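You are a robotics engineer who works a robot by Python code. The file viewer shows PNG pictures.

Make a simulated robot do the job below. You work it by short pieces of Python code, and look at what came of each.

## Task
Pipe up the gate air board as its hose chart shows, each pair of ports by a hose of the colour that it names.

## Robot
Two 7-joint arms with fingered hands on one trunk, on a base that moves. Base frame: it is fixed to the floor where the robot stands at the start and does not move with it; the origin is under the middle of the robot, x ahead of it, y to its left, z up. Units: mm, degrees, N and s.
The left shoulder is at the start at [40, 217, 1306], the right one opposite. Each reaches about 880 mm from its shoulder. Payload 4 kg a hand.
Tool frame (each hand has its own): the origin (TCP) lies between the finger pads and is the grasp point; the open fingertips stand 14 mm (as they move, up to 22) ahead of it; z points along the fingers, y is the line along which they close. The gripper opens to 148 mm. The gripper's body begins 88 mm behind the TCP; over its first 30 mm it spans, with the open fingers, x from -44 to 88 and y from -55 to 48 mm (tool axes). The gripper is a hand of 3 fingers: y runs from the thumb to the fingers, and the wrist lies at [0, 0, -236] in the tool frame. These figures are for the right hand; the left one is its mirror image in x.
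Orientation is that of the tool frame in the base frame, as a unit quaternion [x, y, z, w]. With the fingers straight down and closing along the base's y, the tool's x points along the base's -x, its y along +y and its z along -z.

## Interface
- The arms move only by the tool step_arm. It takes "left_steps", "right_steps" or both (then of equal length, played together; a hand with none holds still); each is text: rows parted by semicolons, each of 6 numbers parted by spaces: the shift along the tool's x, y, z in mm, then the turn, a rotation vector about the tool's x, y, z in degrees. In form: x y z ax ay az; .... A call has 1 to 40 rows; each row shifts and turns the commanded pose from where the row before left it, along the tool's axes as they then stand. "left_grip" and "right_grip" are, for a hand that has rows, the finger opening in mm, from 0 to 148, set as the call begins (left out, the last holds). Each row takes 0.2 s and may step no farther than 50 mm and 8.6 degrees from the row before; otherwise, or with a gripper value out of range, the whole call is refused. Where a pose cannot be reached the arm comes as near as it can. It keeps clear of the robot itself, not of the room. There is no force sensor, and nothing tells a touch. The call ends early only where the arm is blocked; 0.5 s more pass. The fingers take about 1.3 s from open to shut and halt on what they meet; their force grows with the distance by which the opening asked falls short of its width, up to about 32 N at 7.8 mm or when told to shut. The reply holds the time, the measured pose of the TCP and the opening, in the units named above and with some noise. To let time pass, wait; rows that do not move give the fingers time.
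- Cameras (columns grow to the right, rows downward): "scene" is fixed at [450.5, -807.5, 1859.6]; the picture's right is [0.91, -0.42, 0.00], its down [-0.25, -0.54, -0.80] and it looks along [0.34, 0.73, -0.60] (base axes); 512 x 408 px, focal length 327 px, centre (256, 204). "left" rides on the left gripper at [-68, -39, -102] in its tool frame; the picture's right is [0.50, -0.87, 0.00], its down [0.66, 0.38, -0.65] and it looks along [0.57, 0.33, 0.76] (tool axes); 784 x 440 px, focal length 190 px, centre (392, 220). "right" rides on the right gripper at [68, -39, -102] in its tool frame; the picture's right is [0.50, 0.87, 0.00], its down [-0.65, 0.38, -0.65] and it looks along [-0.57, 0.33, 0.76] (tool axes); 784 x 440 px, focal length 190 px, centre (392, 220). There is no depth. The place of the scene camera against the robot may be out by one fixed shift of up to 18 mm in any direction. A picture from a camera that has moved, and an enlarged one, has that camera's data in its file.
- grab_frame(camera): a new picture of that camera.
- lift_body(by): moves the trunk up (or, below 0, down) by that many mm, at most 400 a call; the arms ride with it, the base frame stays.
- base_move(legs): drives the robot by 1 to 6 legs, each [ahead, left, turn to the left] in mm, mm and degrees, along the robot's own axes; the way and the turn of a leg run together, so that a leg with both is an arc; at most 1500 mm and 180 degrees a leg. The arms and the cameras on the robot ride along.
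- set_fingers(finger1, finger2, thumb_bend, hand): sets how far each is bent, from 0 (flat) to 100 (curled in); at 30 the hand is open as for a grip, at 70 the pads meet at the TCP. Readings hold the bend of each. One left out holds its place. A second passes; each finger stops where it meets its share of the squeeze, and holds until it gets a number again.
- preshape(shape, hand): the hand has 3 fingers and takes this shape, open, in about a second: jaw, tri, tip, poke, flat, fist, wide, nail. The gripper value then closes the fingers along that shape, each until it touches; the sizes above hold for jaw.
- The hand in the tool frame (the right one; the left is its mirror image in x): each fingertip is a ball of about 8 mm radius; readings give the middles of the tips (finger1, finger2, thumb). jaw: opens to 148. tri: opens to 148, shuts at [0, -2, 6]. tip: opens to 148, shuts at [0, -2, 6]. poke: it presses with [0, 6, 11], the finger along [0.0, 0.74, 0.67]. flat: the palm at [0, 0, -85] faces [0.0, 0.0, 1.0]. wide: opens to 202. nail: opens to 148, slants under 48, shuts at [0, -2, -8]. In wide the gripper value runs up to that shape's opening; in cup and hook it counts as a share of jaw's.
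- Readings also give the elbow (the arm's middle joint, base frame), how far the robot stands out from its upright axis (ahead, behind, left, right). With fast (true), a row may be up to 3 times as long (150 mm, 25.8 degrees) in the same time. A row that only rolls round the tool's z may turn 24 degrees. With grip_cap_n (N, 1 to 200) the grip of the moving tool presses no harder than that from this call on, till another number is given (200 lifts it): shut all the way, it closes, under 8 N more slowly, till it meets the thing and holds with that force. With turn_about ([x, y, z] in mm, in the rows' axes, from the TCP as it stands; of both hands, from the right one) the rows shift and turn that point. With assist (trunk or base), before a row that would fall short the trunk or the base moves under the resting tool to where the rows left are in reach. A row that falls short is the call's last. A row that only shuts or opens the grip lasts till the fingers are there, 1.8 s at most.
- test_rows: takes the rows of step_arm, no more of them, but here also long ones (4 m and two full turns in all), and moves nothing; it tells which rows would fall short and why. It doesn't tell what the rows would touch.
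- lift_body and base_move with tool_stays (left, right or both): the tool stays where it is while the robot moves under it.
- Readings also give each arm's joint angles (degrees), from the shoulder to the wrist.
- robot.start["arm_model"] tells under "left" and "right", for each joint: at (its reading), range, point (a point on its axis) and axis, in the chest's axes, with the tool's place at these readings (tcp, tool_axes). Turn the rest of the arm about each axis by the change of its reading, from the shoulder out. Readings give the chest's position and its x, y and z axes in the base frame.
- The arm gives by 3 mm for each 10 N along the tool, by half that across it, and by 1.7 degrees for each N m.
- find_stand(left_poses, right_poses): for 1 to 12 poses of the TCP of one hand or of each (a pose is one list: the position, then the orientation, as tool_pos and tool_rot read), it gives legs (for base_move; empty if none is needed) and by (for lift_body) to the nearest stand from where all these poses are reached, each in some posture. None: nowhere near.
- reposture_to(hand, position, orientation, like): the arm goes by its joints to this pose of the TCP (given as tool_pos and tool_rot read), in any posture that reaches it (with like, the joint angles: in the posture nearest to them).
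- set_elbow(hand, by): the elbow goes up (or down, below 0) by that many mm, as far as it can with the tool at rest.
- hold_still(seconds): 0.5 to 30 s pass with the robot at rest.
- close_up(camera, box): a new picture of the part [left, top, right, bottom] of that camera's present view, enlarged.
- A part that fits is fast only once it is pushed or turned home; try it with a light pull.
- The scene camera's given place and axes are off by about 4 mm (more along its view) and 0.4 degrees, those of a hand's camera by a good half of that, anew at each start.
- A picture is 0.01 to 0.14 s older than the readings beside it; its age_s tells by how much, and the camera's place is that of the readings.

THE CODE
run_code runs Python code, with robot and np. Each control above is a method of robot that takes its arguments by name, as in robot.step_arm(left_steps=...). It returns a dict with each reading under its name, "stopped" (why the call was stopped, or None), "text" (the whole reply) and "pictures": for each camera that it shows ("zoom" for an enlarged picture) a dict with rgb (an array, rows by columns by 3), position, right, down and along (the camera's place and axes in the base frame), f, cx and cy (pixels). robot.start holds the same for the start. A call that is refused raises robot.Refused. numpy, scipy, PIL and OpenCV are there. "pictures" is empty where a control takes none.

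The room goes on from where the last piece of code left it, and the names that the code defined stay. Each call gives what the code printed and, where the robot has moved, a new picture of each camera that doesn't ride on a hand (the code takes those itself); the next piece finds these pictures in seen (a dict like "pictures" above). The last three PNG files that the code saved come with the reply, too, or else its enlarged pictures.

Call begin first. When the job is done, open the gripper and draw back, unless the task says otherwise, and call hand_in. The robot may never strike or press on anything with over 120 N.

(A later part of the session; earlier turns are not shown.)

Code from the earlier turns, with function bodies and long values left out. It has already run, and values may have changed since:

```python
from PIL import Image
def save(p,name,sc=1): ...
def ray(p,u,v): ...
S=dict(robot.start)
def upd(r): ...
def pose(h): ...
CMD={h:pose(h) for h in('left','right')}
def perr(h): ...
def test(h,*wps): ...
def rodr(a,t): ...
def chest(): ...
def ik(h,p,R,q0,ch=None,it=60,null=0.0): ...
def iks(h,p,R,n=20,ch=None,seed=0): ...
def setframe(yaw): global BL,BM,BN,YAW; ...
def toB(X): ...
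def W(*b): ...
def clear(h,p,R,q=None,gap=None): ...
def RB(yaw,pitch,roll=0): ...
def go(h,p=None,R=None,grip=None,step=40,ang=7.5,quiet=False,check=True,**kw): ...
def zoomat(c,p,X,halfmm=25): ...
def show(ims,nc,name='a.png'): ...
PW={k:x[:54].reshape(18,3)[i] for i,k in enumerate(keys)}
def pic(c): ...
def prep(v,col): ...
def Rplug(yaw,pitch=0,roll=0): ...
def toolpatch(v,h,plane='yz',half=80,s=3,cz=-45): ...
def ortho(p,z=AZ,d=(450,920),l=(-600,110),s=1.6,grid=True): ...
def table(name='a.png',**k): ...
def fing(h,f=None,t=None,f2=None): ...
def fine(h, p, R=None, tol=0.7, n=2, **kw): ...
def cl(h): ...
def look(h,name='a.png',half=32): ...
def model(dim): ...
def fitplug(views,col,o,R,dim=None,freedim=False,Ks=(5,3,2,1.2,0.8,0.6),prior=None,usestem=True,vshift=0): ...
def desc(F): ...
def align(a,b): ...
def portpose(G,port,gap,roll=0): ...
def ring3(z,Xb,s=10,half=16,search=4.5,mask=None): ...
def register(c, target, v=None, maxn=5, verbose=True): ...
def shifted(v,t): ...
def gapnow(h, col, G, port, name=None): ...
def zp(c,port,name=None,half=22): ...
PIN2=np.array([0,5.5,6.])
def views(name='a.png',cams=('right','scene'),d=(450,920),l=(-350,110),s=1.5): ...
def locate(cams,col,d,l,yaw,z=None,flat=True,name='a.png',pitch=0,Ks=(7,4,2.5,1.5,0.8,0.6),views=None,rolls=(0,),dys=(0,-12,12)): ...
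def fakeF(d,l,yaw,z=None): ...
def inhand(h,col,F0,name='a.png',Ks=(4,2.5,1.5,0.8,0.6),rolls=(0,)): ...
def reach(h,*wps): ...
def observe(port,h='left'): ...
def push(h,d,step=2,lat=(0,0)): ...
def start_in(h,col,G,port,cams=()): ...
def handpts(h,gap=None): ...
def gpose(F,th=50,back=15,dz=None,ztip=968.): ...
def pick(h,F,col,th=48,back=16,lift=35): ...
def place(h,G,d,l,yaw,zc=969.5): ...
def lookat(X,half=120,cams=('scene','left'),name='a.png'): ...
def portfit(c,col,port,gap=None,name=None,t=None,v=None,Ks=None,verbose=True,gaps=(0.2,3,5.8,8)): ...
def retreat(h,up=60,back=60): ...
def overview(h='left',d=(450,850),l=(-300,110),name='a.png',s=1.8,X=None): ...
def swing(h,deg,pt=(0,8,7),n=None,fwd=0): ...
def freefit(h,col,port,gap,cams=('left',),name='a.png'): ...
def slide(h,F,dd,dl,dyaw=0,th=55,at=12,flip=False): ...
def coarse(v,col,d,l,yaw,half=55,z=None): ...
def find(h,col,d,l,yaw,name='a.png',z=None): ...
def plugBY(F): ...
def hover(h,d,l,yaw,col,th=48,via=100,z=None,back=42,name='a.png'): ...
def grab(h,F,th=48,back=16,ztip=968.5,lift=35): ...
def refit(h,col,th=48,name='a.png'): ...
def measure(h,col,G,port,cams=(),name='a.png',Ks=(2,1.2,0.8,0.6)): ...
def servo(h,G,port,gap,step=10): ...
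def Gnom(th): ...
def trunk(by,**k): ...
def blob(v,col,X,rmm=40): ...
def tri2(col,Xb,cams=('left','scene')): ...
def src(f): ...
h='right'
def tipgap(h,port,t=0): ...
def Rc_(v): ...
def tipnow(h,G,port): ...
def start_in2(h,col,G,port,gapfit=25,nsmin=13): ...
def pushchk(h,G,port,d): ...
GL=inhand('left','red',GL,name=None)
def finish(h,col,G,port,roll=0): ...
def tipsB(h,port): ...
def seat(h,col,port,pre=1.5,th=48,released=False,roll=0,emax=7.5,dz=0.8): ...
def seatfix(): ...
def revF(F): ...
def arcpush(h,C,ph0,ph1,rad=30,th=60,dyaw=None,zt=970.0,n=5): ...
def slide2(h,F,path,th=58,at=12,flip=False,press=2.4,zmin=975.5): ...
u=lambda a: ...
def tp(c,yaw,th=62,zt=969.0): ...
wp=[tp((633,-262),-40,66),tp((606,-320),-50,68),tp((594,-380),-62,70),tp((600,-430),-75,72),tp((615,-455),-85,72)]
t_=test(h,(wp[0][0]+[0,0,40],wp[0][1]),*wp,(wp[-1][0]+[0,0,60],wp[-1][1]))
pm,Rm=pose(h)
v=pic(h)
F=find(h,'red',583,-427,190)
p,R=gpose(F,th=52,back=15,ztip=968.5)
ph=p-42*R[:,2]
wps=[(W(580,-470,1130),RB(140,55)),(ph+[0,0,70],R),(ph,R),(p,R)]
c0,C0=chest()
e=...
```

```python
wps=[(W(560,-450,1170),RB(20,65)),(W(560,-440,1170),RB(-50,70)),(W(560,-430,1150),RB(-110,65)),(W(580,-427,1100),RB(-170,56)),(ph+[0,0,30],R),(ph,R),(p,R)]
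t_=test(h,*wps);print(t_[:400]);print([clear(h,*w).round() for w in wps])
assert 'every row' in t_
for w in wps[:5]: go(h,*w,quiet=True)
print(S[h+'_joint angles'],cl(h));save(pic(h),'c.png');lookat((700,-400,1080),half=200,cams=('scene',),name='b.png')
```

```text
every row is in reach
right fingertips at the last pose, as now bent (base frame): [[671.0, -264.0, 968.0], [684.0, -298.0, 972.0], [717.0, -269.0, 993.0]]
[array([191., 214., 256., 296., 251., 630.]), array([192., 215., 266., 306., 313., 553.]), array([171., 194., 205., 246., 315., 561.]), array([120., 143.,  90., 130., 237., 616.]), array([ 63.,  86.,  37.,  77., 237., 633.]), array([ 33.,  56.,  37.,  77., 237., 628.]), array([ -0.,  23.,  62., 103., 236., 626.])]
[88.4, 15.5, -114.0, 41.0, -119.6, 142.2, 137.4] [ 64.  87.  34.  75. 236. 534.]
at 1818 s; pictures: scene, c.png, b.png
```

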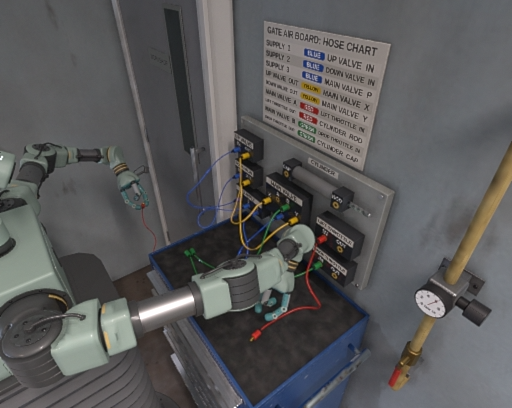

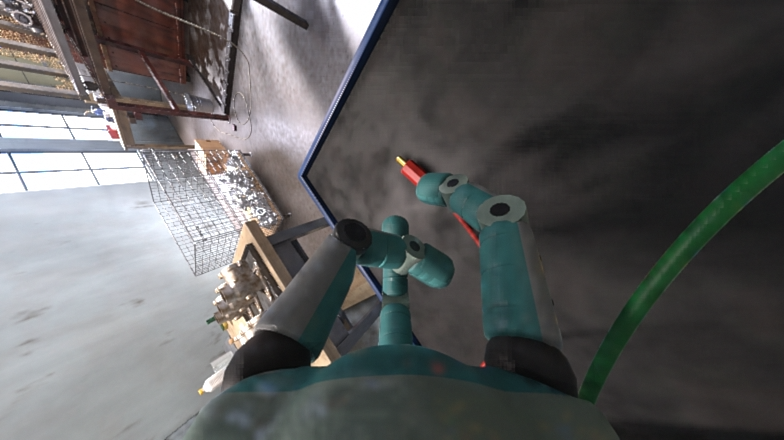

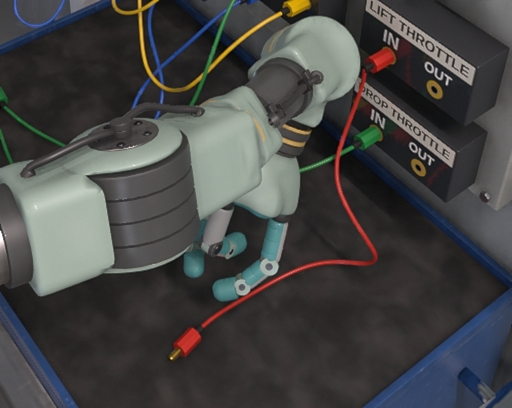

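```python
go(h,p-28*R[:,2]+[0,0,8],R,step=12,quiet=True)
F=find(h,'red',*plugBY(F),name='b.png');print(plugBY(F),cl(h));assert F['rms']<0.15
G=pick(h,F,'red',th=51,back=15,lift=20);print(S[h+'_fingertips'],S[h+'_joint angles'],cl(h));lookat((700,-400,1080),half=200,cams=('scene',),name='c.png')
```

```text
coarse [ 580.6 -426.5 -169.1]
o=[ 581.71 -427.38  963.98] yaw=-167.9 pitch=0.8 roll=-0.2 n=[86] ns=[30] rms=0.08 med=0.05 inl 82
(np.float64(581.7106436417696), np.float64(-427.3792956030834), np.float64(-167.94657401272062)) [ 31.  54.  42.  82. 235. 536.]
at grasp [ 0.05 -0.49  0.76] tips z [np.float64(968.5), np.float64(969.2)] pinch width 26.7 [-0.45  5.15  6.05]
inhand th=51.2 side=1.6 back=14.3 dx=0.5 tips above axis=4.9 ot=[ 0.51 -2.94 18.84] n=[68] ns=[29] inl=65 med=0.05
[[12.9, 4.6, 5.8], [-13.8, 5.7, 6.3], [-0.3, 29.2, -38.6]] [83.3, 20.2, -109.3, 50.9, -119.9, 135.2, 147.4] [ 22.  45.  62. 102. 239. 547.]
at 1826 s; pictures: scene, b.png, a.png, c.png
```

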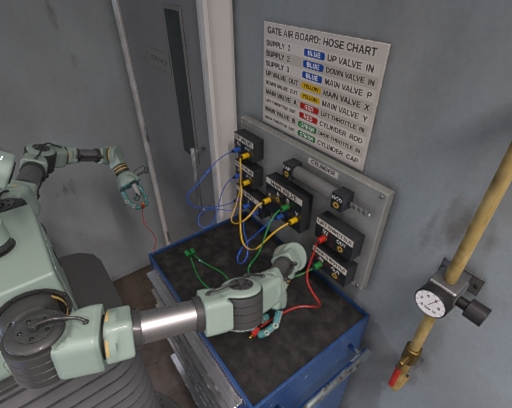

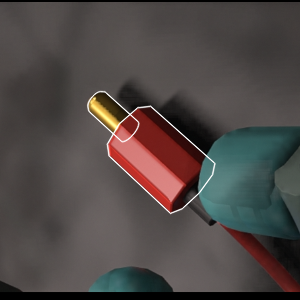

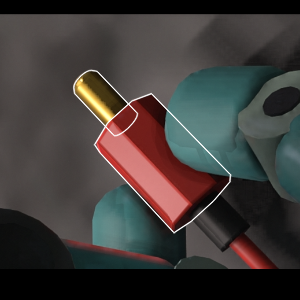

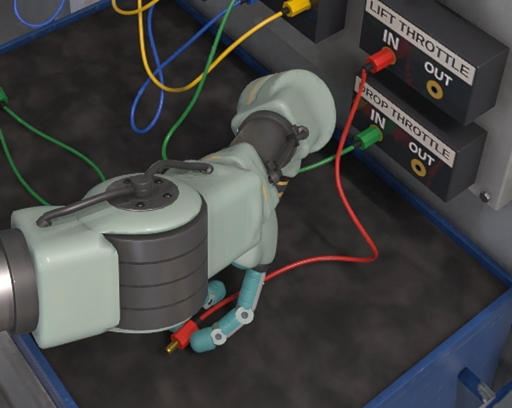

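```python
wps=[(W(570,-428,1060),RB(-165,55)),(W(560,-425,1170),RB(-110,58)),(W(570,-400,1230),RB(-50,58)),(W(620,-330,1270),RB(-8,52)),(W(680,-230,1260),RB(0,52)),portpose(G,'A',90,0),portpose(G,'A',0,0)]
t_=test(h,*wps);print(t_[:400]);print([clear(h,*w).round() for w in wps])
assert 'every row' in t_
for w in wps[:4]:
    go(h,*w,step=30,ang=7,quiet=True);t=np.array(S[h+'_fingertips'][:2]);print(np.linalg.norm(t[0]-t[1]).round(1),t.round(0).tolist())
G=inhand(h,'red',G,rolls=(0,-12,12));save(pic(h),'c.png');lookat((700,-350,1130),half=220,cams=('scene',),name='b.png')
```

```text
every row is in reach
right fingertips at the last pose, as now bent (base frame): [[864.0, -29.0, 1235.0], [856.0, -4.0, 1234.0], [816.0, -28.0, 1254.0]]
[array([ 85., 108.,  99., 139., 251., 616.]), array([195., 218., 197., 237., 322., 545.]), array([255., 278., 261., 301., 346., 487.]), array([295., 318., 219., 260., 339., 490.]), array([285., 308., 161., 201., 389., 454.]), array([267., 290.,  95., 135., 396., 474.]), array([267., 290.,   5.,  45., 388., 539.])]
26.7 [[13.0, 5.0, 6.0], [-14.0, 6.0, 6.0]]
26.7 [[13.0, 5.0, 6.0], [-14.0, 6.0, 6.0]]
27.1 [[13.0, 6.0, 6.0], [-14.0, 6.0, 6.0]]
26.7 [[13.0, 5.0, 6.0], [-14.0, 6.0, 6.0]]
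inhand th=53.4 side=0.7 back=16.3 dx=-0.5 tips above axis=3.5 ot=[-0.77 -5.44 18.38] n=[52] ns=[27] inl=49 med=0.03
at 1836 s; pictures: scene, a.png, c.png, b.png
```

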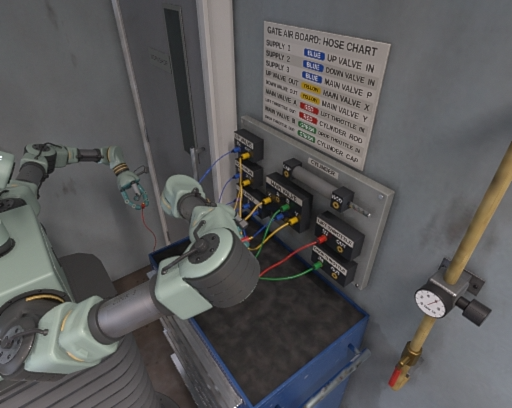

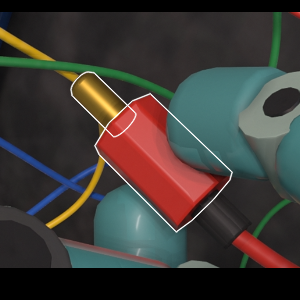

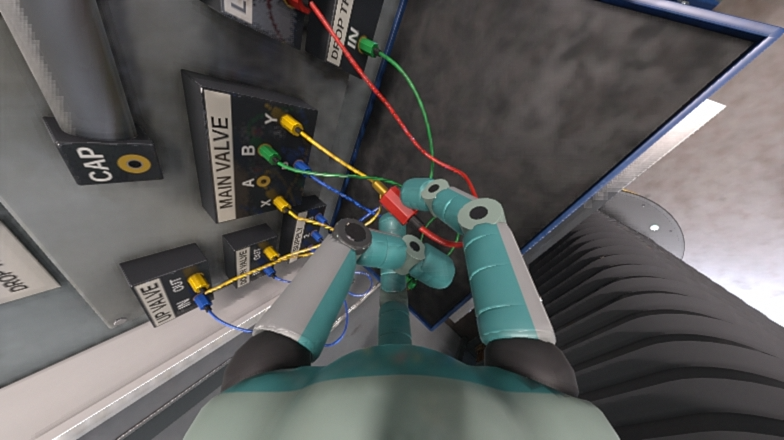

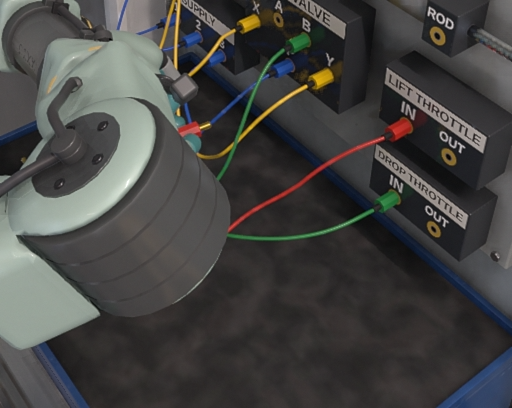

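```python
ROLL=-10
t_=test(h,wps[4],portpose(G,'A',90,ROLL),portpose(G,'A',4,ROLL));print(t_[:300]);assert 'every row' in t_
go(h,*wps[4],step=25,quiet=True);go(h,*portpose(G,'A',90,ROLL),step=20,quiet=True)
G=inhand(h,'red',G,rolls=(0,-12,12),name=None)
go(h,*portpose(G,'A',45,ROLL),step=15,quiet=True);G=measure(h,'red',G,'A')
G=start_in2(h,'red',G,'A');print(cl(h),S[h+'_joint angles'])
```

```text
every row is in reach
right fingertips at the last pose, as now bent (base frame): [[858.0, -31.0, 1236.0], [852.0, -6.0, 1231.0], [810.0, -25.0, 1254.0]]
inhand th=54.6 side=0.5 back=15.6 dx=0.8 tips above axis=3.6 ot=[ 0.44 -5.11 17.86] n=[57] ns=[32] inl=54 med=0.03
tip-port [-28.     3.23  -0.18] (own [-28.     3.23  -0.18]) yaw 0.1 up 0.1 th 54.5 n [56] ns [32] med 0.04 t [0.2 0.5 1.5]
tip-port [-11.04   0.17  -0.96] (own [-11.04   0.17  -0.96]) yaw -0.1 up -0.3 th 54.6 n [53] ns [31] med 0.06 t [1.5 0.9 0.3]
tip [-3.8  0.4  0.1]
push 7.3 err [ 0.8  2.6 -0. ]; [ 3.1 -0.5  1.5] [0.3 6.1 6.5]
[264. 287.  19.  60. 366. 488.] [109.8, 0.4, -109.5, 56.6, -122.2, 85.4, 30.3]
at 1844 s; pictures: scene, a.png
```

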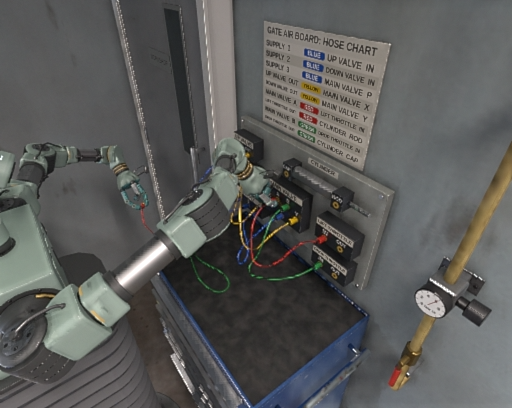

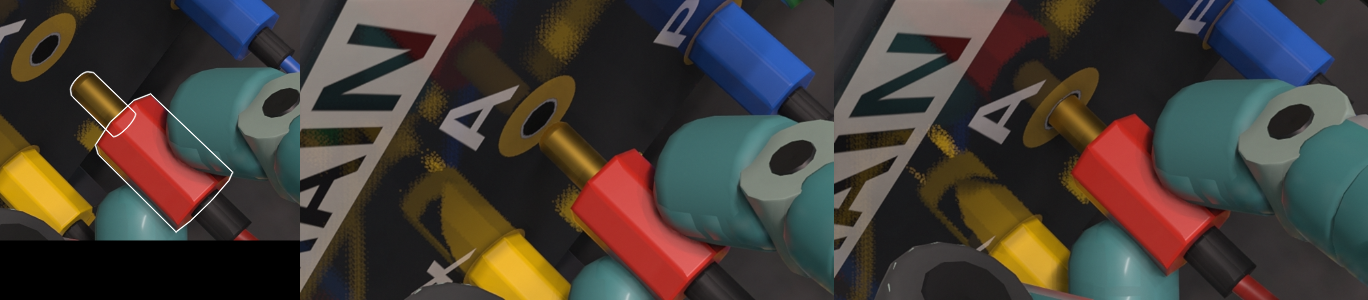

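```python
F=finish(h,'red',G,'A',roll=-10)
```

```text
push 3.0 err [-0.4  3.6  0.3]; [ 5.  -0.1  1.3] [-0.7  6.9  6.6]
push 2.5 err [-0.1  3.1 -1.7]; [ 7.6 -0.4  0.8] [-0.4  7.4  6.7]
push 1.5 err [ 0.9  3.5 -0.3]; A right front-port [-6.65  0.09 -0.26] yaw/up [-0.3   0.29] n [63] inl 58 t [ 1.2  -0.35  0.45]
tips [-16.2   2.4   2.4]
push 5.0 err [-0.9  2.9  0.1]; gap 5.4 (52) tips [-14.5   1.    1.8]
push 4.0 err [-2.   2.4  0.2]; gap 5.3 (47) tips [-12.3   1.2  -0.3]
push 3.0 err [-0.7  2.2  0.6]; gap 6.1 (43) tips [-10.3  -0.7  -0.1]
push 2.5 err [-1.7  1.8  0.4]; gap 5.2 (38) tips [-8.  -1.2  0.5]
push 2.0 err [-2.4  4.   2.8]; gap -3.9 (35) tips [-6.1  0.3  1. ]
push 2.0 err [-3.2  3.1  0.7]; gap -0.6 (36) tips [-5.  -0.2  1.4]
push 1.5 err [-7.5  1.8 -0. ]; 
A right front-port [ 0.22 -0.18 -0.04] yaw/up [-0.03 -0.21] n [50] inl 41 t [ 0.66  0.36 -0.23]
A SEATED
at 1863 s; pictures: scene, a.png
```

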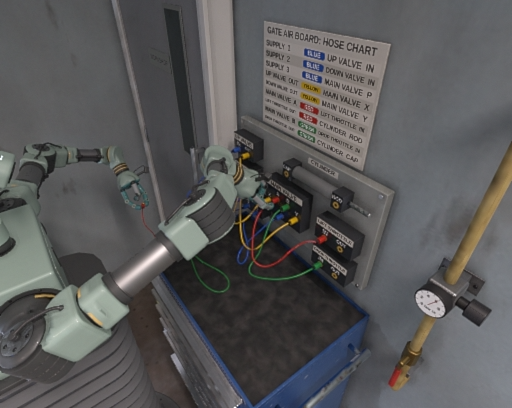

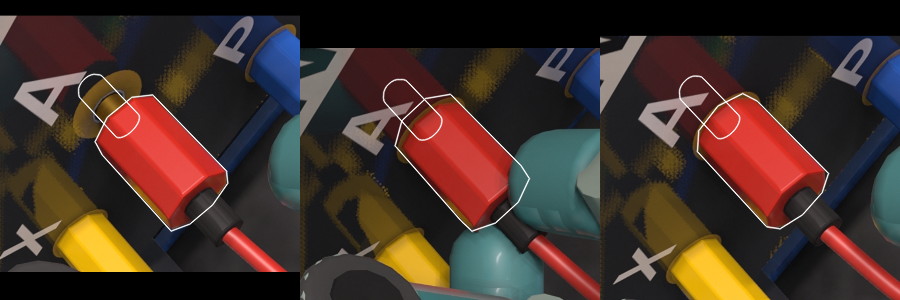

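```python
retreat(h,up=80,back=60)
GL=inhand('left','red',GL,name=None)
wps=[(W(560,-220,1300),RB(40,50)),(W(540,-120,1130),RB(85,52))]
p,R=gpose(fakeF(587,17,90),th=55);wps+=[(p-50*R[:,2],R),(p,R)]
t_=test(h,*wps);print(t_[:300],[clear(h,*w).round() for w in wps]);assert 'every row' in t_
for w in wps[:3]: go(h,*w,quiet=True)
F=find(h,'green',587,17,90);print(plugBY(F),S[h+'_joint angles']);save(pic(h),'c.png')
```

```text
inhand th=99.4 side=5.6 back=11.9 dx=3.2 tips above axis=4.7 ot=[ 3.91 -7.2   8.34] n=[65] ns=[33] inl=50 med=0.08
every row is in reach
right fingertips at the last pose, as now bent (base frame): [[594.0, 131.0, 967.0], [554.0, 121.0, 967.0], [582.0, 89.0, 994.0]] [array([320., 343., 256., 297., 420., 449.]), array([150., 173., 225., 265., 441., 408.]), array([ 41.,  64., 175., 205., 510., 308.]), array([  0.,  23., 175., 186., 537., 279.])]
coarse [602.   15.6  66.2]
o=[607.67  15.27 965.64] yaw=82.4 pitch=2.1 roll=0.9 n=[83] ns=[32] rms=0.09 med=0.05 inl 73
(np.float64(607.6707971328248), np.float64(15.267259480375055), np.float64(82.42415394658981)) [84.7, 7.0, -102.9, 85.4, -98.5, 49.0, -27.7]
at 1872 s; pictures: scene, a.png, c.png
```

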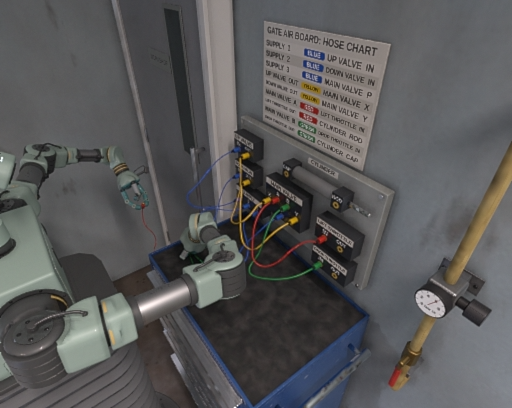

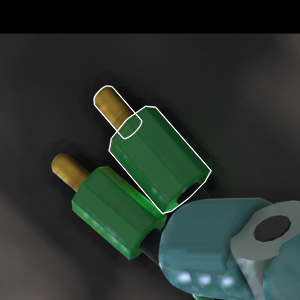

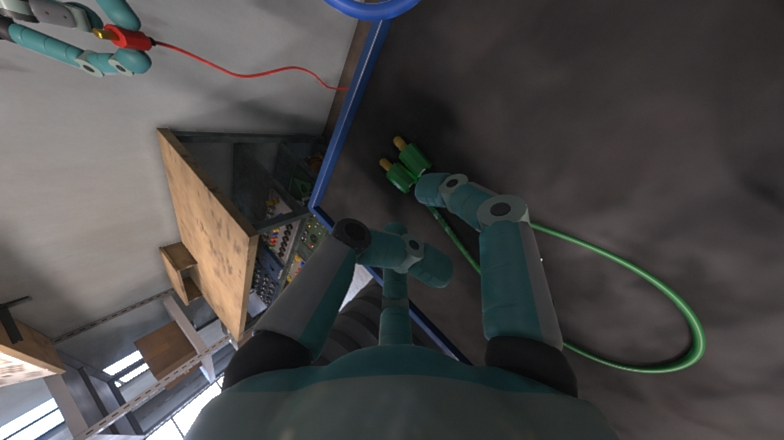

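```python
F=locate([h],'green',587,17,91,Ks=(4,2.5,1.5,0.8,0.6),dys=(0,),name='b.png');print(plugBY(F));assert abs(plugBY(F)[0]-587)<5
slide(h,F,-38,-4,dyaw=5,th=55)
F=hover(h,545,12,98,'green',th=45,via=0);print(plugBY(F));overview(h,d=(480,660),l=(-90,90),name='c.png',s=3.5)
```

```text
o=[585.52  16.76 965.46] yaw=91.2 pitch=2.2 roll=-5.1 n=[83] ns=[30] rms=0.11 med=0.07 inl 64
(np.float64(585.517802339836), np.float64(16.755460748285348), np.float64(91.23157339199223))
slide contact 2.4 [array([594.8,   6.3, 981.2]), array([574.8,   5.8, 981. ])]
coarse [554.2  12.6  71.9]
o=[553.53  11.6  966.2 ] yaw=73.9 pitch=1.6 roll=-0.2 n=[85] ns=[32] rms=0.05 med=0.03 inl 85
coarse [554.1  14.2  71.9]
o=[553.27  12.38 966.18] yaw=73.0 pitch=1.2 roll=0.0 n=[83] ns=[28] rms=0.07 med=0.03 inl 78
joints [74.6, 14.4, -99.3, 107.3, -144.3, 48.8, 20.6] clear [ 29.  52. 236. 277. 306. 308.]
(np.float64(553.2675077356221), np.float64(12.382372122605856), np.float64(73.02503599043753))
at 1887 s; pictures: scene, b.png, a.png, c.png
```

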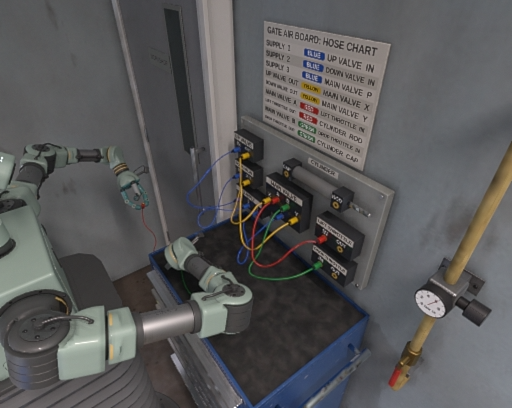

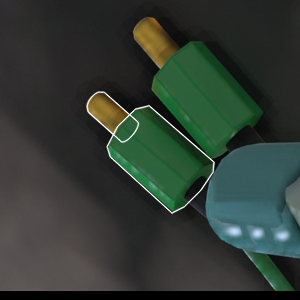

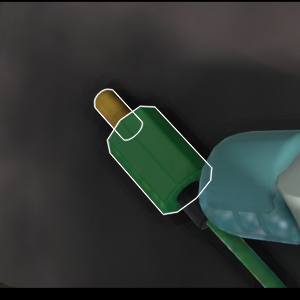

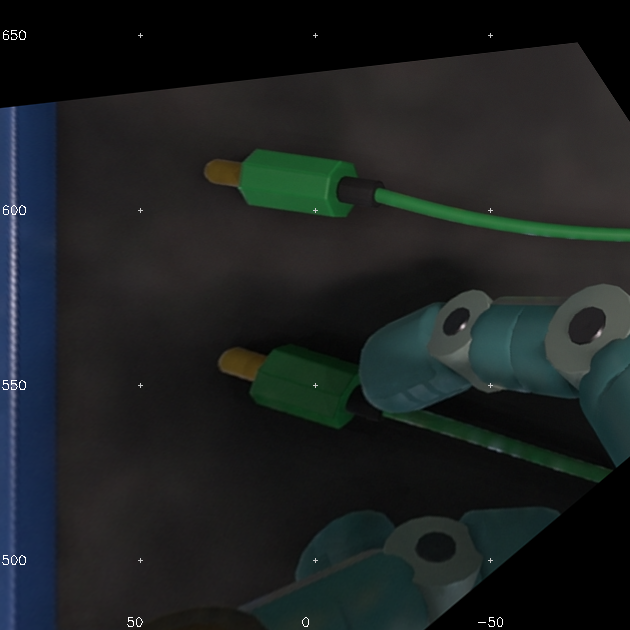

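```python
p,R=gpose(F,th=44,back=15,ztip=968.5)
wps=[(p,R),(W(545,-60,1060),RB(73,44)),(W(530,-300,1230),RB(50,36)),(W(540,-380,1400),RB(30,28)),(W(555,-330,1530),RB(15,24))]
t_=test(h,*wps);print(t_[:300]);assert 'every row' in t_
G=pick(h,F,'green',th=44,back=15);print(S[h+'_fingertips'])
for w in wps[1:]: go(h,*w,step=35,quiet=True)
robot.hold_still(seconds=1.0);table('b.png');save(pic(h),'c.png')
```

```text
every row is in reach
right fingertips at the last pose, as now bent (base frame): [[624.0, -219.0, 1517.0], [604.0, -181.0, 1517.0], [573.0, -222.0, 1520.0]]
at grasp [ 0.34 -0.79 -0.04] tips z [np.float64(969.3), np.float64(968.9)] pinch width 25.8 [-0.05  5.    6.3 ]
inhand th=44.6 side=-0.8 back=14.8 dx=0.5 tips above axis=2.7 ot=[ 0.29 -2.7  18.46] n=[47] ns=[27] inl=41 med=0.05
[[12.8, 4.6, 5.5], [-12.8, 7.0, 6.6], [-1.0, 28.5, -38.0]]
at 1906 s; pictures: scene, a.png, b.png, c.png
```

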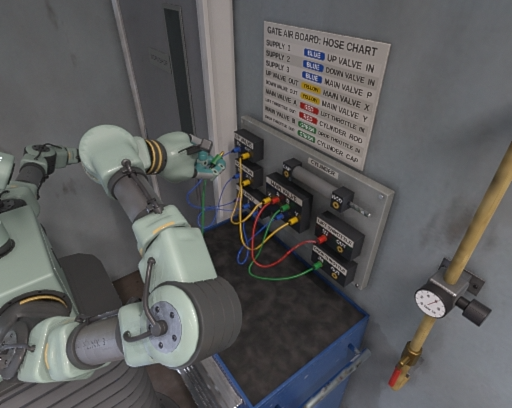

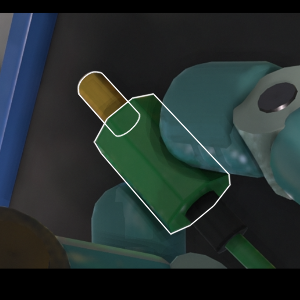

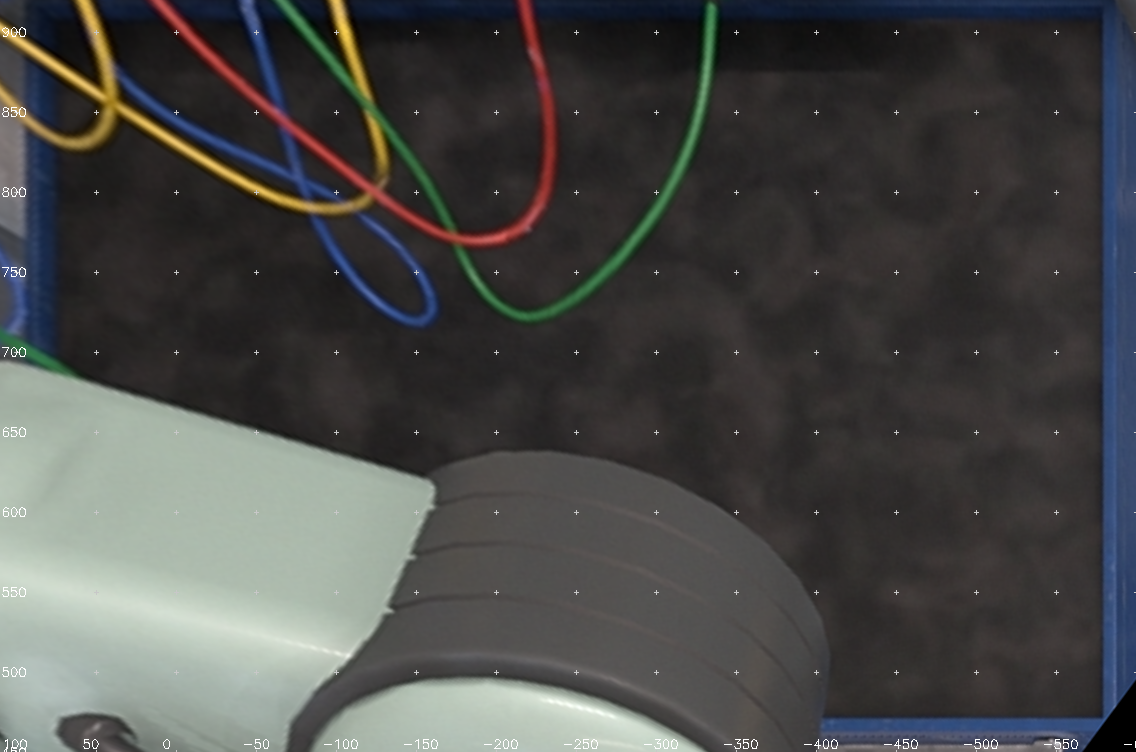

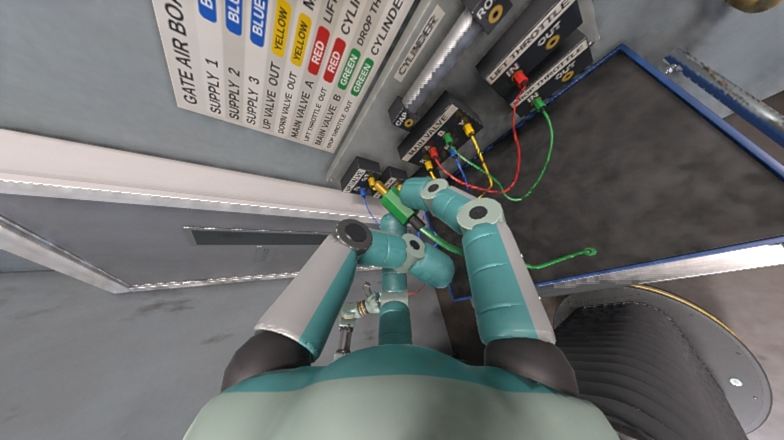

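```python
v=pic(h);o_,d_=ray(v,591,251);X=toB(o_+d_*(1020-o_[2])/d_[2]);print(X)
off=np.clip(X[:2]-[555,-330],-50,50);print(off)
c=np.array([540,-275])-off
go(h,W(c[0],c[1],1500),RB(15,24),step=12,quiet=True);robot.hold_still(seconds=0.5)
go(h,W(c[0],c[1]-25,1462),RB(15,24),step=10,quiet=True)
go(h,W(c[0],c[1]-140,1400),RB(15,28),step=18,quiet=True)
go(h,W(590,-520,1270),RB(10,40),step=24,quiet=True)
G=refit(h,'green',50);ROLL=10
wps=[(W(670,-530,1150),RB(5,46)),portpose(G,'TO',90,ROLL),portpose(G,'TO',0,ROLL)]
t_=test(h,*wps);print(t_[:300],[clear(h,*w).round() for w in wps])
if 'every row' in t_:
    for w in wps[:2]: go(h,*w,step=24,quiet=True)
print(S[h+'_joint angles']);save(pic(h),'c.png');v=pic('left');save(zoomat('left',v,W(560,-330,970),150),'b.png')
```

```text
[ 514.09 -344.11 1020.  ]
[-40.91 -14.11]
inhand th=50.3 side=-2.3 back=15.6 dx=0.4 tips above axis=5.8 ot=[-0.27 -2.54 20.46] n=[51] ns=[30] inl=48 med=0.04
every row is in reach
right fingertips at the last pose, as now bent (base frame): [[921.0, -300.0, 1110.0], [915.0, -275.0, 1112.0], [874.0, -299.0, 1131.0]] [array([173., 196., 170., 209., 159., 700.]), array([142., 165.,  97., 137., 125., 704.]), array([142., 165.,   7.,  47.,  96., 751.])]
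[85.7, 55.1, -89.6, 101.3, -139.1, 66.3, 43.4]
at 1923 s; pictures: scene, a.png, c.png, b.png
```

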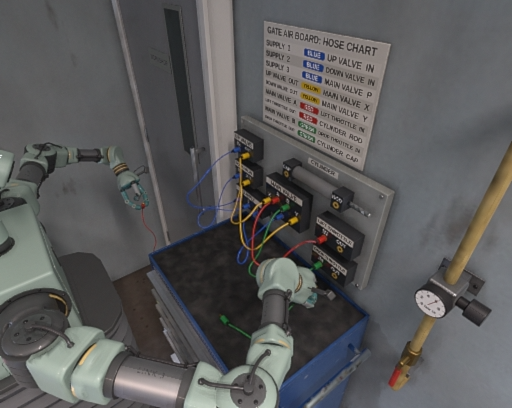

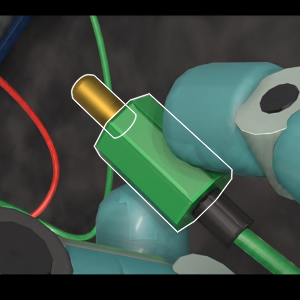

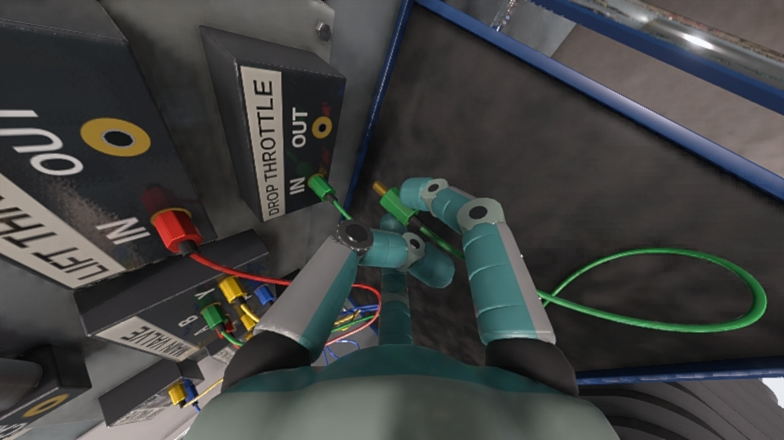

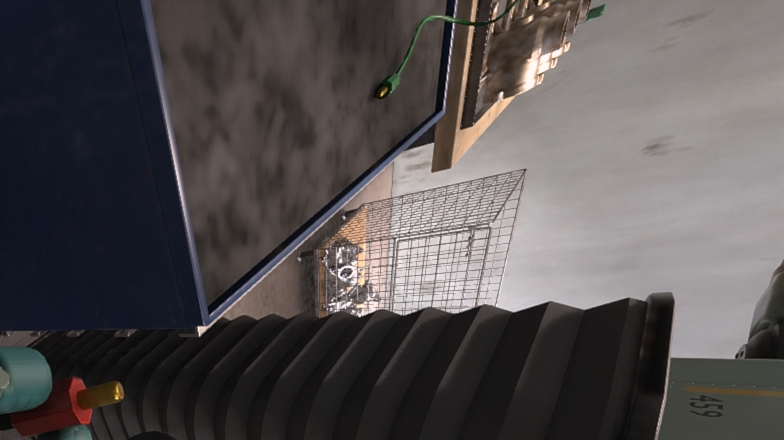

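```python
G=inhand(h,'green',G,rolls=(0,-12,12),name=None)
go(h,*portpose(G,'TO',45,ROLL),step=15,quiet=True);G=measure(h,'green',G,'TO')
G=start_in2(h,'green',G,'TO');print(cl(h),S[h+'_joint angles'])
```

```text
inhand th=50.2 side=-2.9 back=16.5 dx=-1.9 tips above axis=3.3 ot=[-2.78 -4.65 19.12] n=[51] ns=[30] inl=48 med=0.06
tip-port [-29.96  -1.41   2.32] (own [-29.96  -1.41   2.32]) yaw 0.3 up 0.0 th 50.3 n [48] ns [30] med 0.07 t [ 1.  -0.7  0.4]
tip-port [-11.03  -0.08  -0.16] (own [-11.03  -0.08  -0.16]) yaw -0.6 up 1.0 th 51.0 n [46] ns [29] med 0.05 t [1.9 0.6 1.2]
tip [-3.2  0.9 -0.7]
tip [-3.3  0.7 -0.7]
tip [-3.4 -0.9  0.4]
tip [-3.1 -0.   0.1]
push 6.6 err [2.2 1.9 0.9]; [ 3.2 -0.2  0.1] [0.  5.8 6. ]
[138. 161.  18.  58.  97. 610.] [85.2, 45.2, -88.0, 80.2, -131.1, 61.3, 33.3]
at 1930 s; pictures: scene, a.png
```

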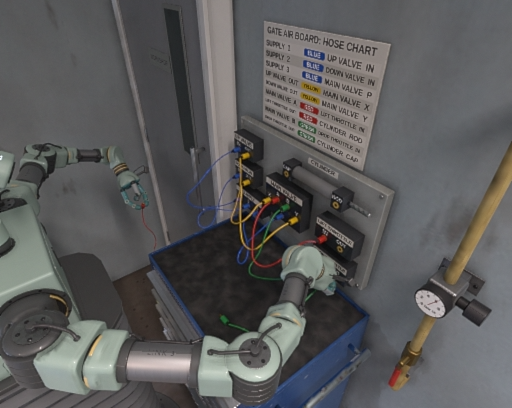

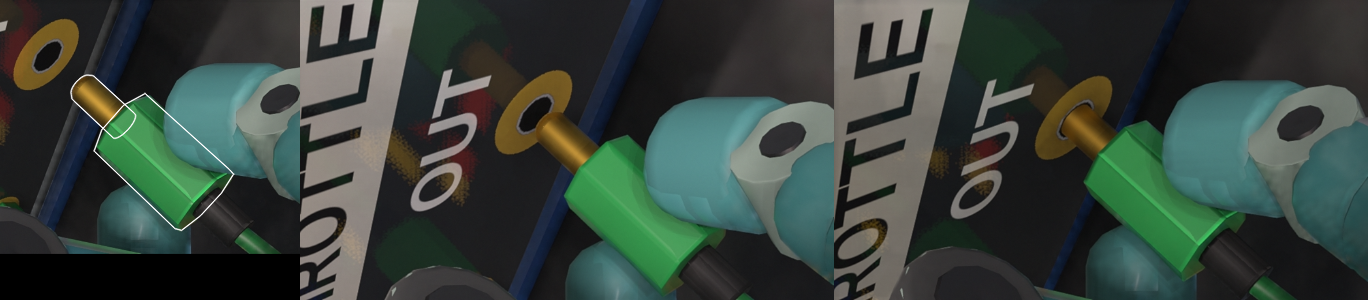

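```python
F=finish(h,'green',G,'TO',roll=10)
```

```text
push 3.0 err [1.8 2.2 0.4]; [ 5.4 -0.2  0.2] [-0.2  7.2  6.6]
push 2.5 err [0.5 1.3 1.1]; [ 8.  -0.   0.2] [-0.2  7.2  6.6]
push 1.5 err [0.4 0.8 0.9]; TO right front-port [-6.48  0.03 -0.32] yaw/up [-1.01  2.88] n [30] inl 26 t [0.25 0.8  1.25]
tips [-12.3   0.9   1.3]
push 5.0 err [0.4 2.3 0.5]; gap 6.4 (24) tips [-13.3   0.1  -2.5]
push 4.0 err [0.4 3.1 2.2]; gap 4.5 (25) tips [-9.   1.1 -2.3]
push 3.0 err [-2.8  3.1  3.1]; gap 2.5 (25) tips [-9.7 -1.1 -1.4]
push 2.5 err [-3.6  2.   0.2]; gap 0.3 (26) tips [-4.9 -1.1  0.3]

TO right front-port [-0.03  0.88 -0.91] yaw/up [0.14 0.93] n [35] inl 28 t [0.95 1.58 1.02]
TO SEATED
at 1946 s; pictures: scene, a.png
```

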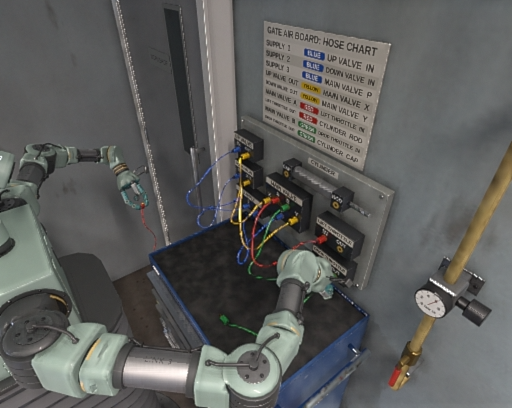

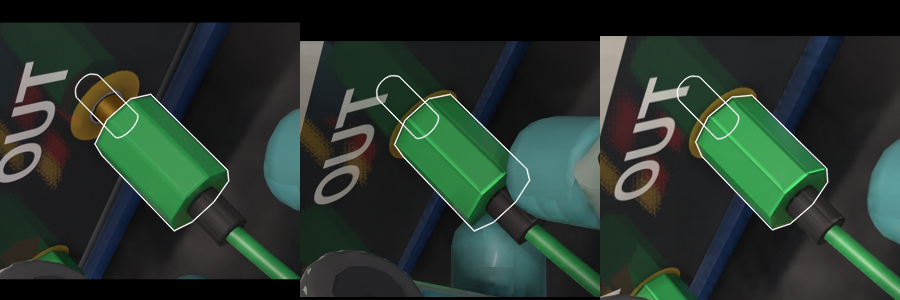

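```python
def press(h,col,port,roll=0,th=48,emax=6.5,dz=0.8,name='a.png'):
    up=rodr(BN,np.radians(roll))@[0,0,1];R=rodr(BN,np.radians(roll))@RB(0,th);pv=PW[port]-43*BN-R@PIN2+10*up
    go(h,pv,R,quiet=True,step=10);z0=zp(h,port,half=18)
    go(h,PW[port]-36*BN-R@PIN2+dz*up,R,quiet=True,step=8)
    es=[]
    for i in range(3): upd(robot.hold_still(seconds=0.5));es.append(perr(h)[0])
    e=np.mean(es,0);go(h,CMD[h][0]-e-np.array([0.6,0.5,0.8])@BM.T,R,quiet=True)
    upd(robot.set_fingers(hand=h,finger1=69,finger2=69));e0=toB(e)[0]
    for d in (4,3,2.5,2,2,2):
        e=push(h,d,step=2.5);tg=tipgap(h,port);print(f'tips {tg:.1f}',np.round(np.mean(S[h+'_fingertips'][:2],0),1))
        if e[0]-e0<-emax or tg<3.0: break
    z1=zp(h,port,half=18)
    if tg>3: go(h,CMD[h][0]-9*BN,step=5,quiet=True,check=False)
    upd(robot.set_fingers(hand=h,finger1=61,finger2=61));go(h,pv,R,quiet=True,step=6);z2=zp(h,port,half=18)
    Image.fromarray(np.hstack([z['rgb'][:,130:654] for z in (z0,z1,z2)]).astype(np.uint8)).save(name)
press(h,'green','TO',roll=10)
```

```text
push 4.0 err [-0.8  1.6  2.1]; tips 10.0 [-0.5  4.8  5.8]
push 3.0 err [-2.2  1.3  2.1]; tips 8.7 [0.  5.9 6.7]
push 2.5 err [-0.9  2.6  1.2]; tips 6.4 [-0.2  7.2  5.8]
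push 2.0 err [-1.7  1.6  3.1]; tips 5.8 [-0.7  8.4  6.4]
push 2.0 err [-6.4  3.9  2.8]; tips 6.8 [1.8 6.6 6.9]
at 1959 s; pictures: scene, a.png
```

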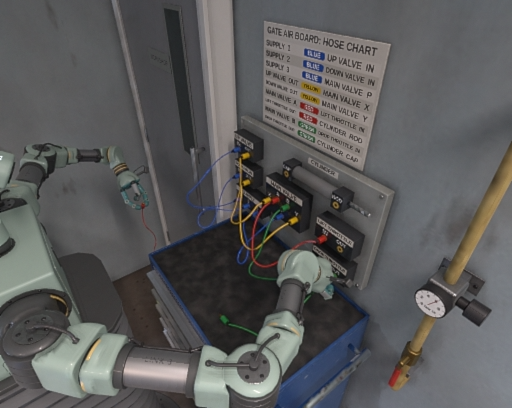

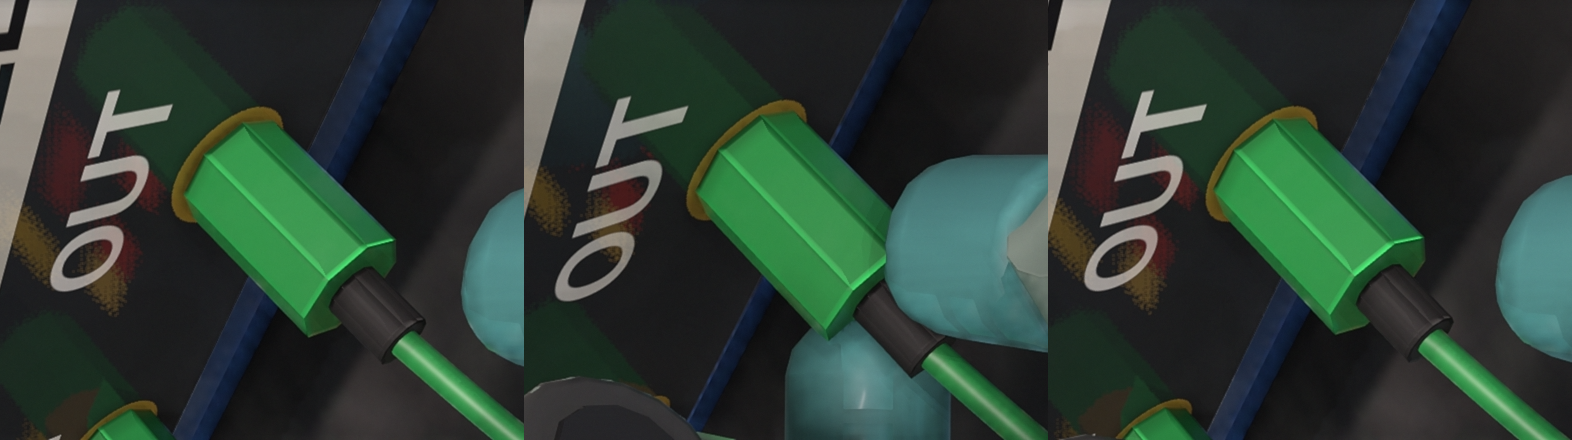

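```python
go(h,CMD[h][0]-60*BN-20*BL+[0,0,60],quiet=True)
go(h,W(610,-470,1230),RB(55,48),quiet=True);go(h,W(545,-390,1120),RB(100,48),quiet=True)
overview(h,d=(460,720),l=(-520,-200),name='a.png',s=2.5);print(S[h+'_joint angles']);save(pic(h),'c.png')
```

```text
[83.1, 61.4, -86.8, 103.7, -79.2, 79.7, -88.3]
at 1965 s; pictures: scene, a.png, c.png
```

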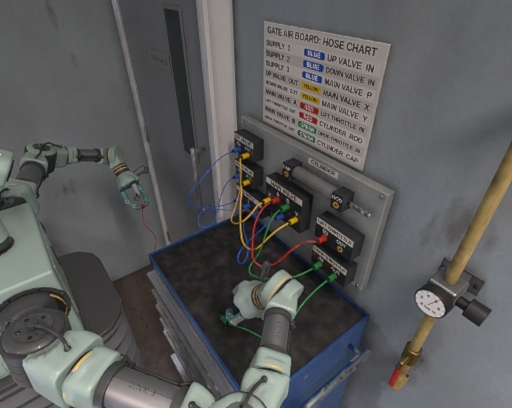

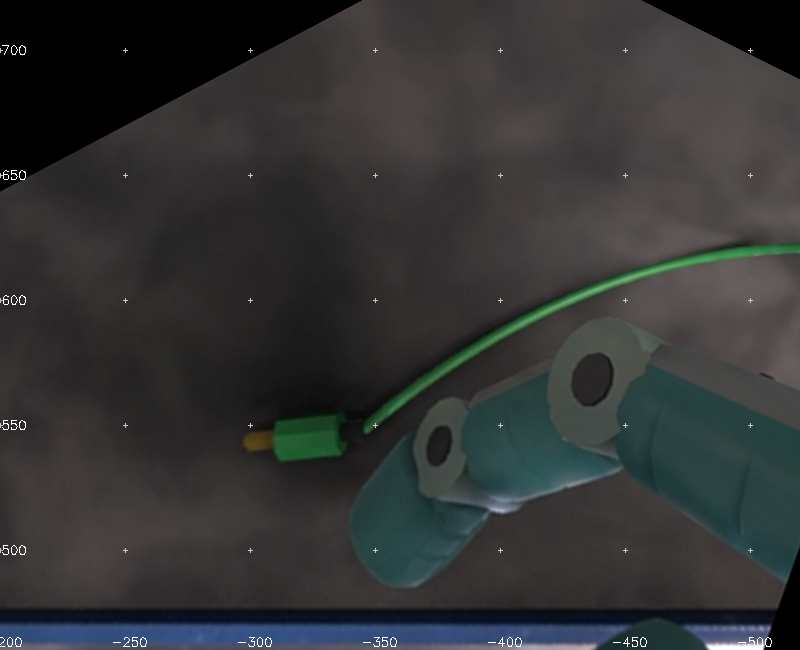

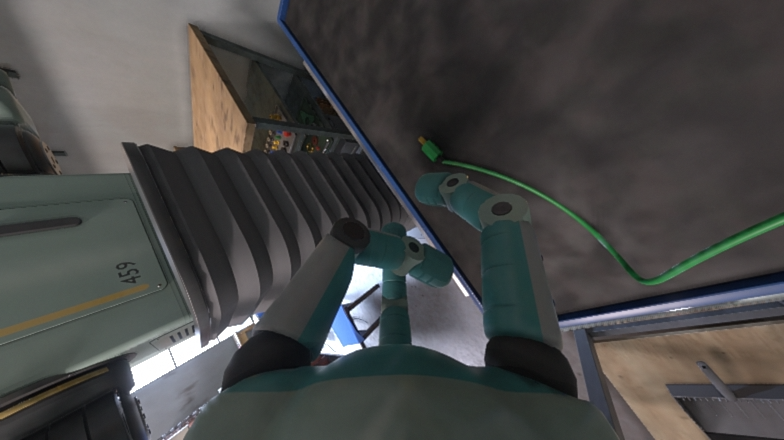

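```python
F=hover(h,545,-312,97,'green',th=45,via=0);assert F['rms']<0.15
ROLL=0;Gn=Gnom(48);p,R=gpose(F,th=45,back=15,ztip=968.5)
wps=[(p,R),(p+[0,0,130],R),(W(570,-330,1240),RB(55,46)),(W(660,-290,1340),RB(8,46)),portpose(Gn,'CAP',90,ROLL),portpose(Gn,'CAP',0,ROLL)]
t_=test(h,*wps);print(t_[:400]);print([clear(h,*w).round() for w in wps])
assert 'every row' in t_
G=pick(h,F,'green',th=45,back=15);print(S[h+'_fingertips'])
for w in wps[1:4]: go(h,*w,step=25,ang=6,quiet=True)
G=inhand(h,'green',G,rolls=(0,-12,12));t=np.array(S[h+'_fingertips'][:2]);print(np.linalg.norm(t[0]-t[1]),t)
go(h,*portpose(G,'CAP',90,ROLL),step=20);save(pic(h),'c.png');print(S[h+'_joint angles'])
```

```text
coarse [ 543.2 -311.3   94.6]
o=[ 543.11 -313.26  965.99] yaw=96.5 pitch=1.2 roll=-1.6 n=[84] ns=[28] rms=0.12 med=0.05 inl 70
o=[ 543.05 -313.16  965.88] yaw=96.5 pitch=1.2 roll=-0.6 n=[83] ns=[28] rms=0.09 med=0.03 inl 74
joints [69.1, 56.2, -87.2, 100.2, -79.0, 64.1, -87.3] clear [ 31.  54. 204. 244. 220. 633.]
every row is in reach
right fingertips at the last pose, as now bent (base frame): [[863.0, -74.0, 1343.0], [854.0, -31.0, 1342.0], [818.0, -62.0, 1364.0]]
[array([  2.,  24., 212., 252., 245., 613.]), array([132., 154., 212., 252., 245., 595.]), array([260., 283., 231., 271., 313., 564.]), array([360., 383., 183., 223., 338., 517.]), array([375., 398., 104., 145., 365., 514.]), array([375., 398.,  14.,  55., 354., 573.])]
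at grasp [ 1.29  1.12 -0.37] tips z [np.float64(968.2), np.float64(967.9)] pinch width 27.0 [-0.35  5.35  6.45]
inhand th=47.0 side=0.9 back=14.0 dx=-0.7 tips above axis=4.0 ot=[-0.89 -2.15 18.93] n=[52] ns=[29] inl=49 med=0.05
[[13.1, 4.3, 6.9], [-13.8, 6.4, 6.0], [0.1, 29.1, -37.4]]
inhand th=47.2 side=-0.4 back=14.6 dx=0.7 tips above axis=2.7 ot=[-0.22 -3.61 19.28] n=[33] ns=[19] inl=31 med=0.04
27.88637660220488 [[ 13.1   4.3   6.9]
 [-14.7   6.3   7.8]]
right at [ 775.8  -70.7 1355.8] err [-1.73  3.07 -0.99] [-0.44 -0.05  0.47] gap 36.9
[116.2, 18.1, -92.0, 87.9, -136.6, 99.6, 40.7]
at 1981 s; pictures: scene, a.png, c.png
```

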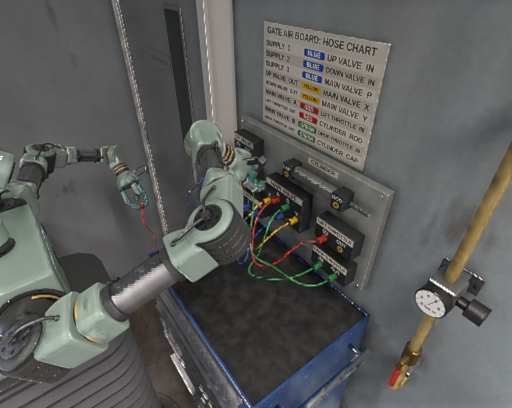

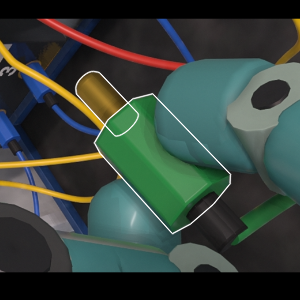

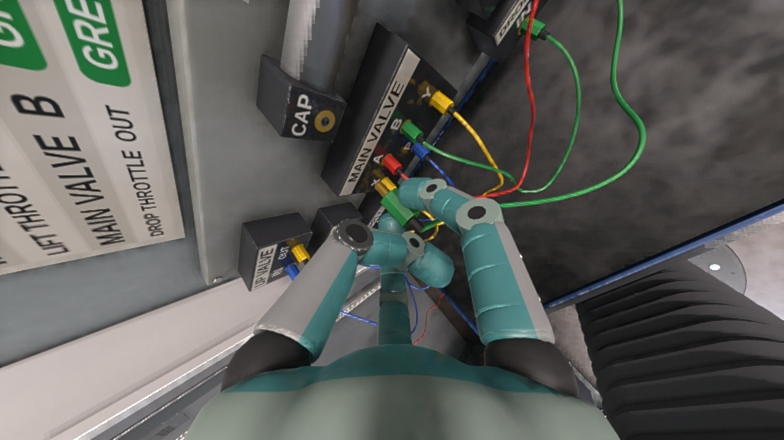

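```python
go(h,*portpose(G,'CAP',42,ROLL),step=15,quiet=True);G=measure(h,'green',G,'CAP')
G=start_in2(h,'green',G,'CAP');print(cl(h),S[h+'_joint angles'])
```

```text
tip-port [-26.97   4.49  -0.15] (own [-26.97   4.49  -0.15]) yaw -0.2 up 0.3 th 47.4 n [46] ns [25] med 0.11 t [1.3 0.9 0.3]
tip-port [-10.74  -0.27  -0.73] (own [-10.74  -0.27  -0.73]) yaw -0.8 up 1.2 th 48.6 n [51] ns [30] med 0.06 t [1.  0.6 0.4]
tip [-3.1 -0.6 -0.3]
tip [-3.7 -0.1  1.3]
tip [-3.6  0.8 -0.4]
tip [-3.5  0.  -0.2]
push 7.0 err [-0.6  3.4  0.8]; [ 1.5 -0.5  1.7] [-1.2  5.8  6.8]
[381. 404.  19.  59. 325. 524.] [112.4, 11.9, -91.3, 65.0, -133.3, 91.7, 28.3]
at 1989 s; pictures: scene, a.png
```

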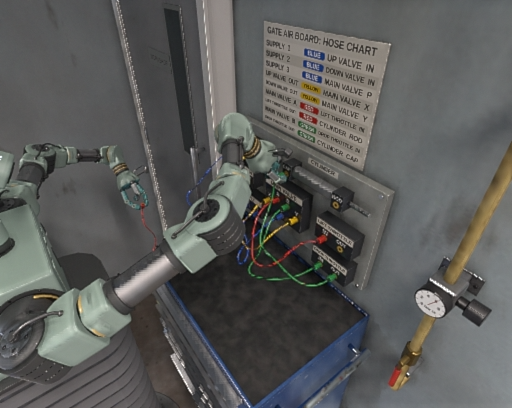

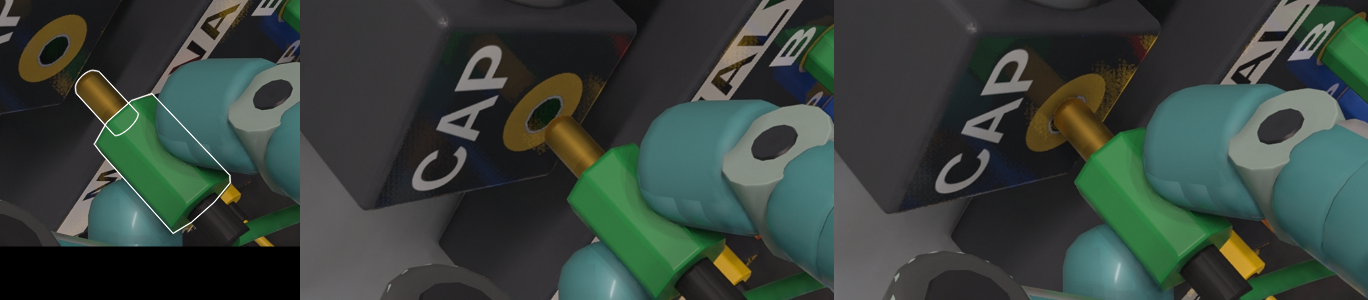

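```python
push(h,-3.0,lat=(0.2,-1.2));print(tipnow(h,G,'CAP')[0]);z0=zp(h,'CAP')
tip,_=tipnow(h,G,'CAP')
push(h,-tip[0]+3.5,lat=(-0.6*tip[1],-0.6*tip[2]));print(tipnow(h,G,'CAP')[0],np.mean(S[h+'_fingertips'][:2],0));z1=zp(h,'CAP');show([z0['rgb'],z1['rgb']],2)
```

```text
push -3.0 err [ 1.4  2.9 -0.4]; [ 0.93 -0.95 -1.28]
push 2.6 err [ 1.3  3.3 -0.7]; [ 3.07  0.6  -0.88] [-1.25  5.8   6.8 ]
at 1991 s; pictures: scene, a.png
```

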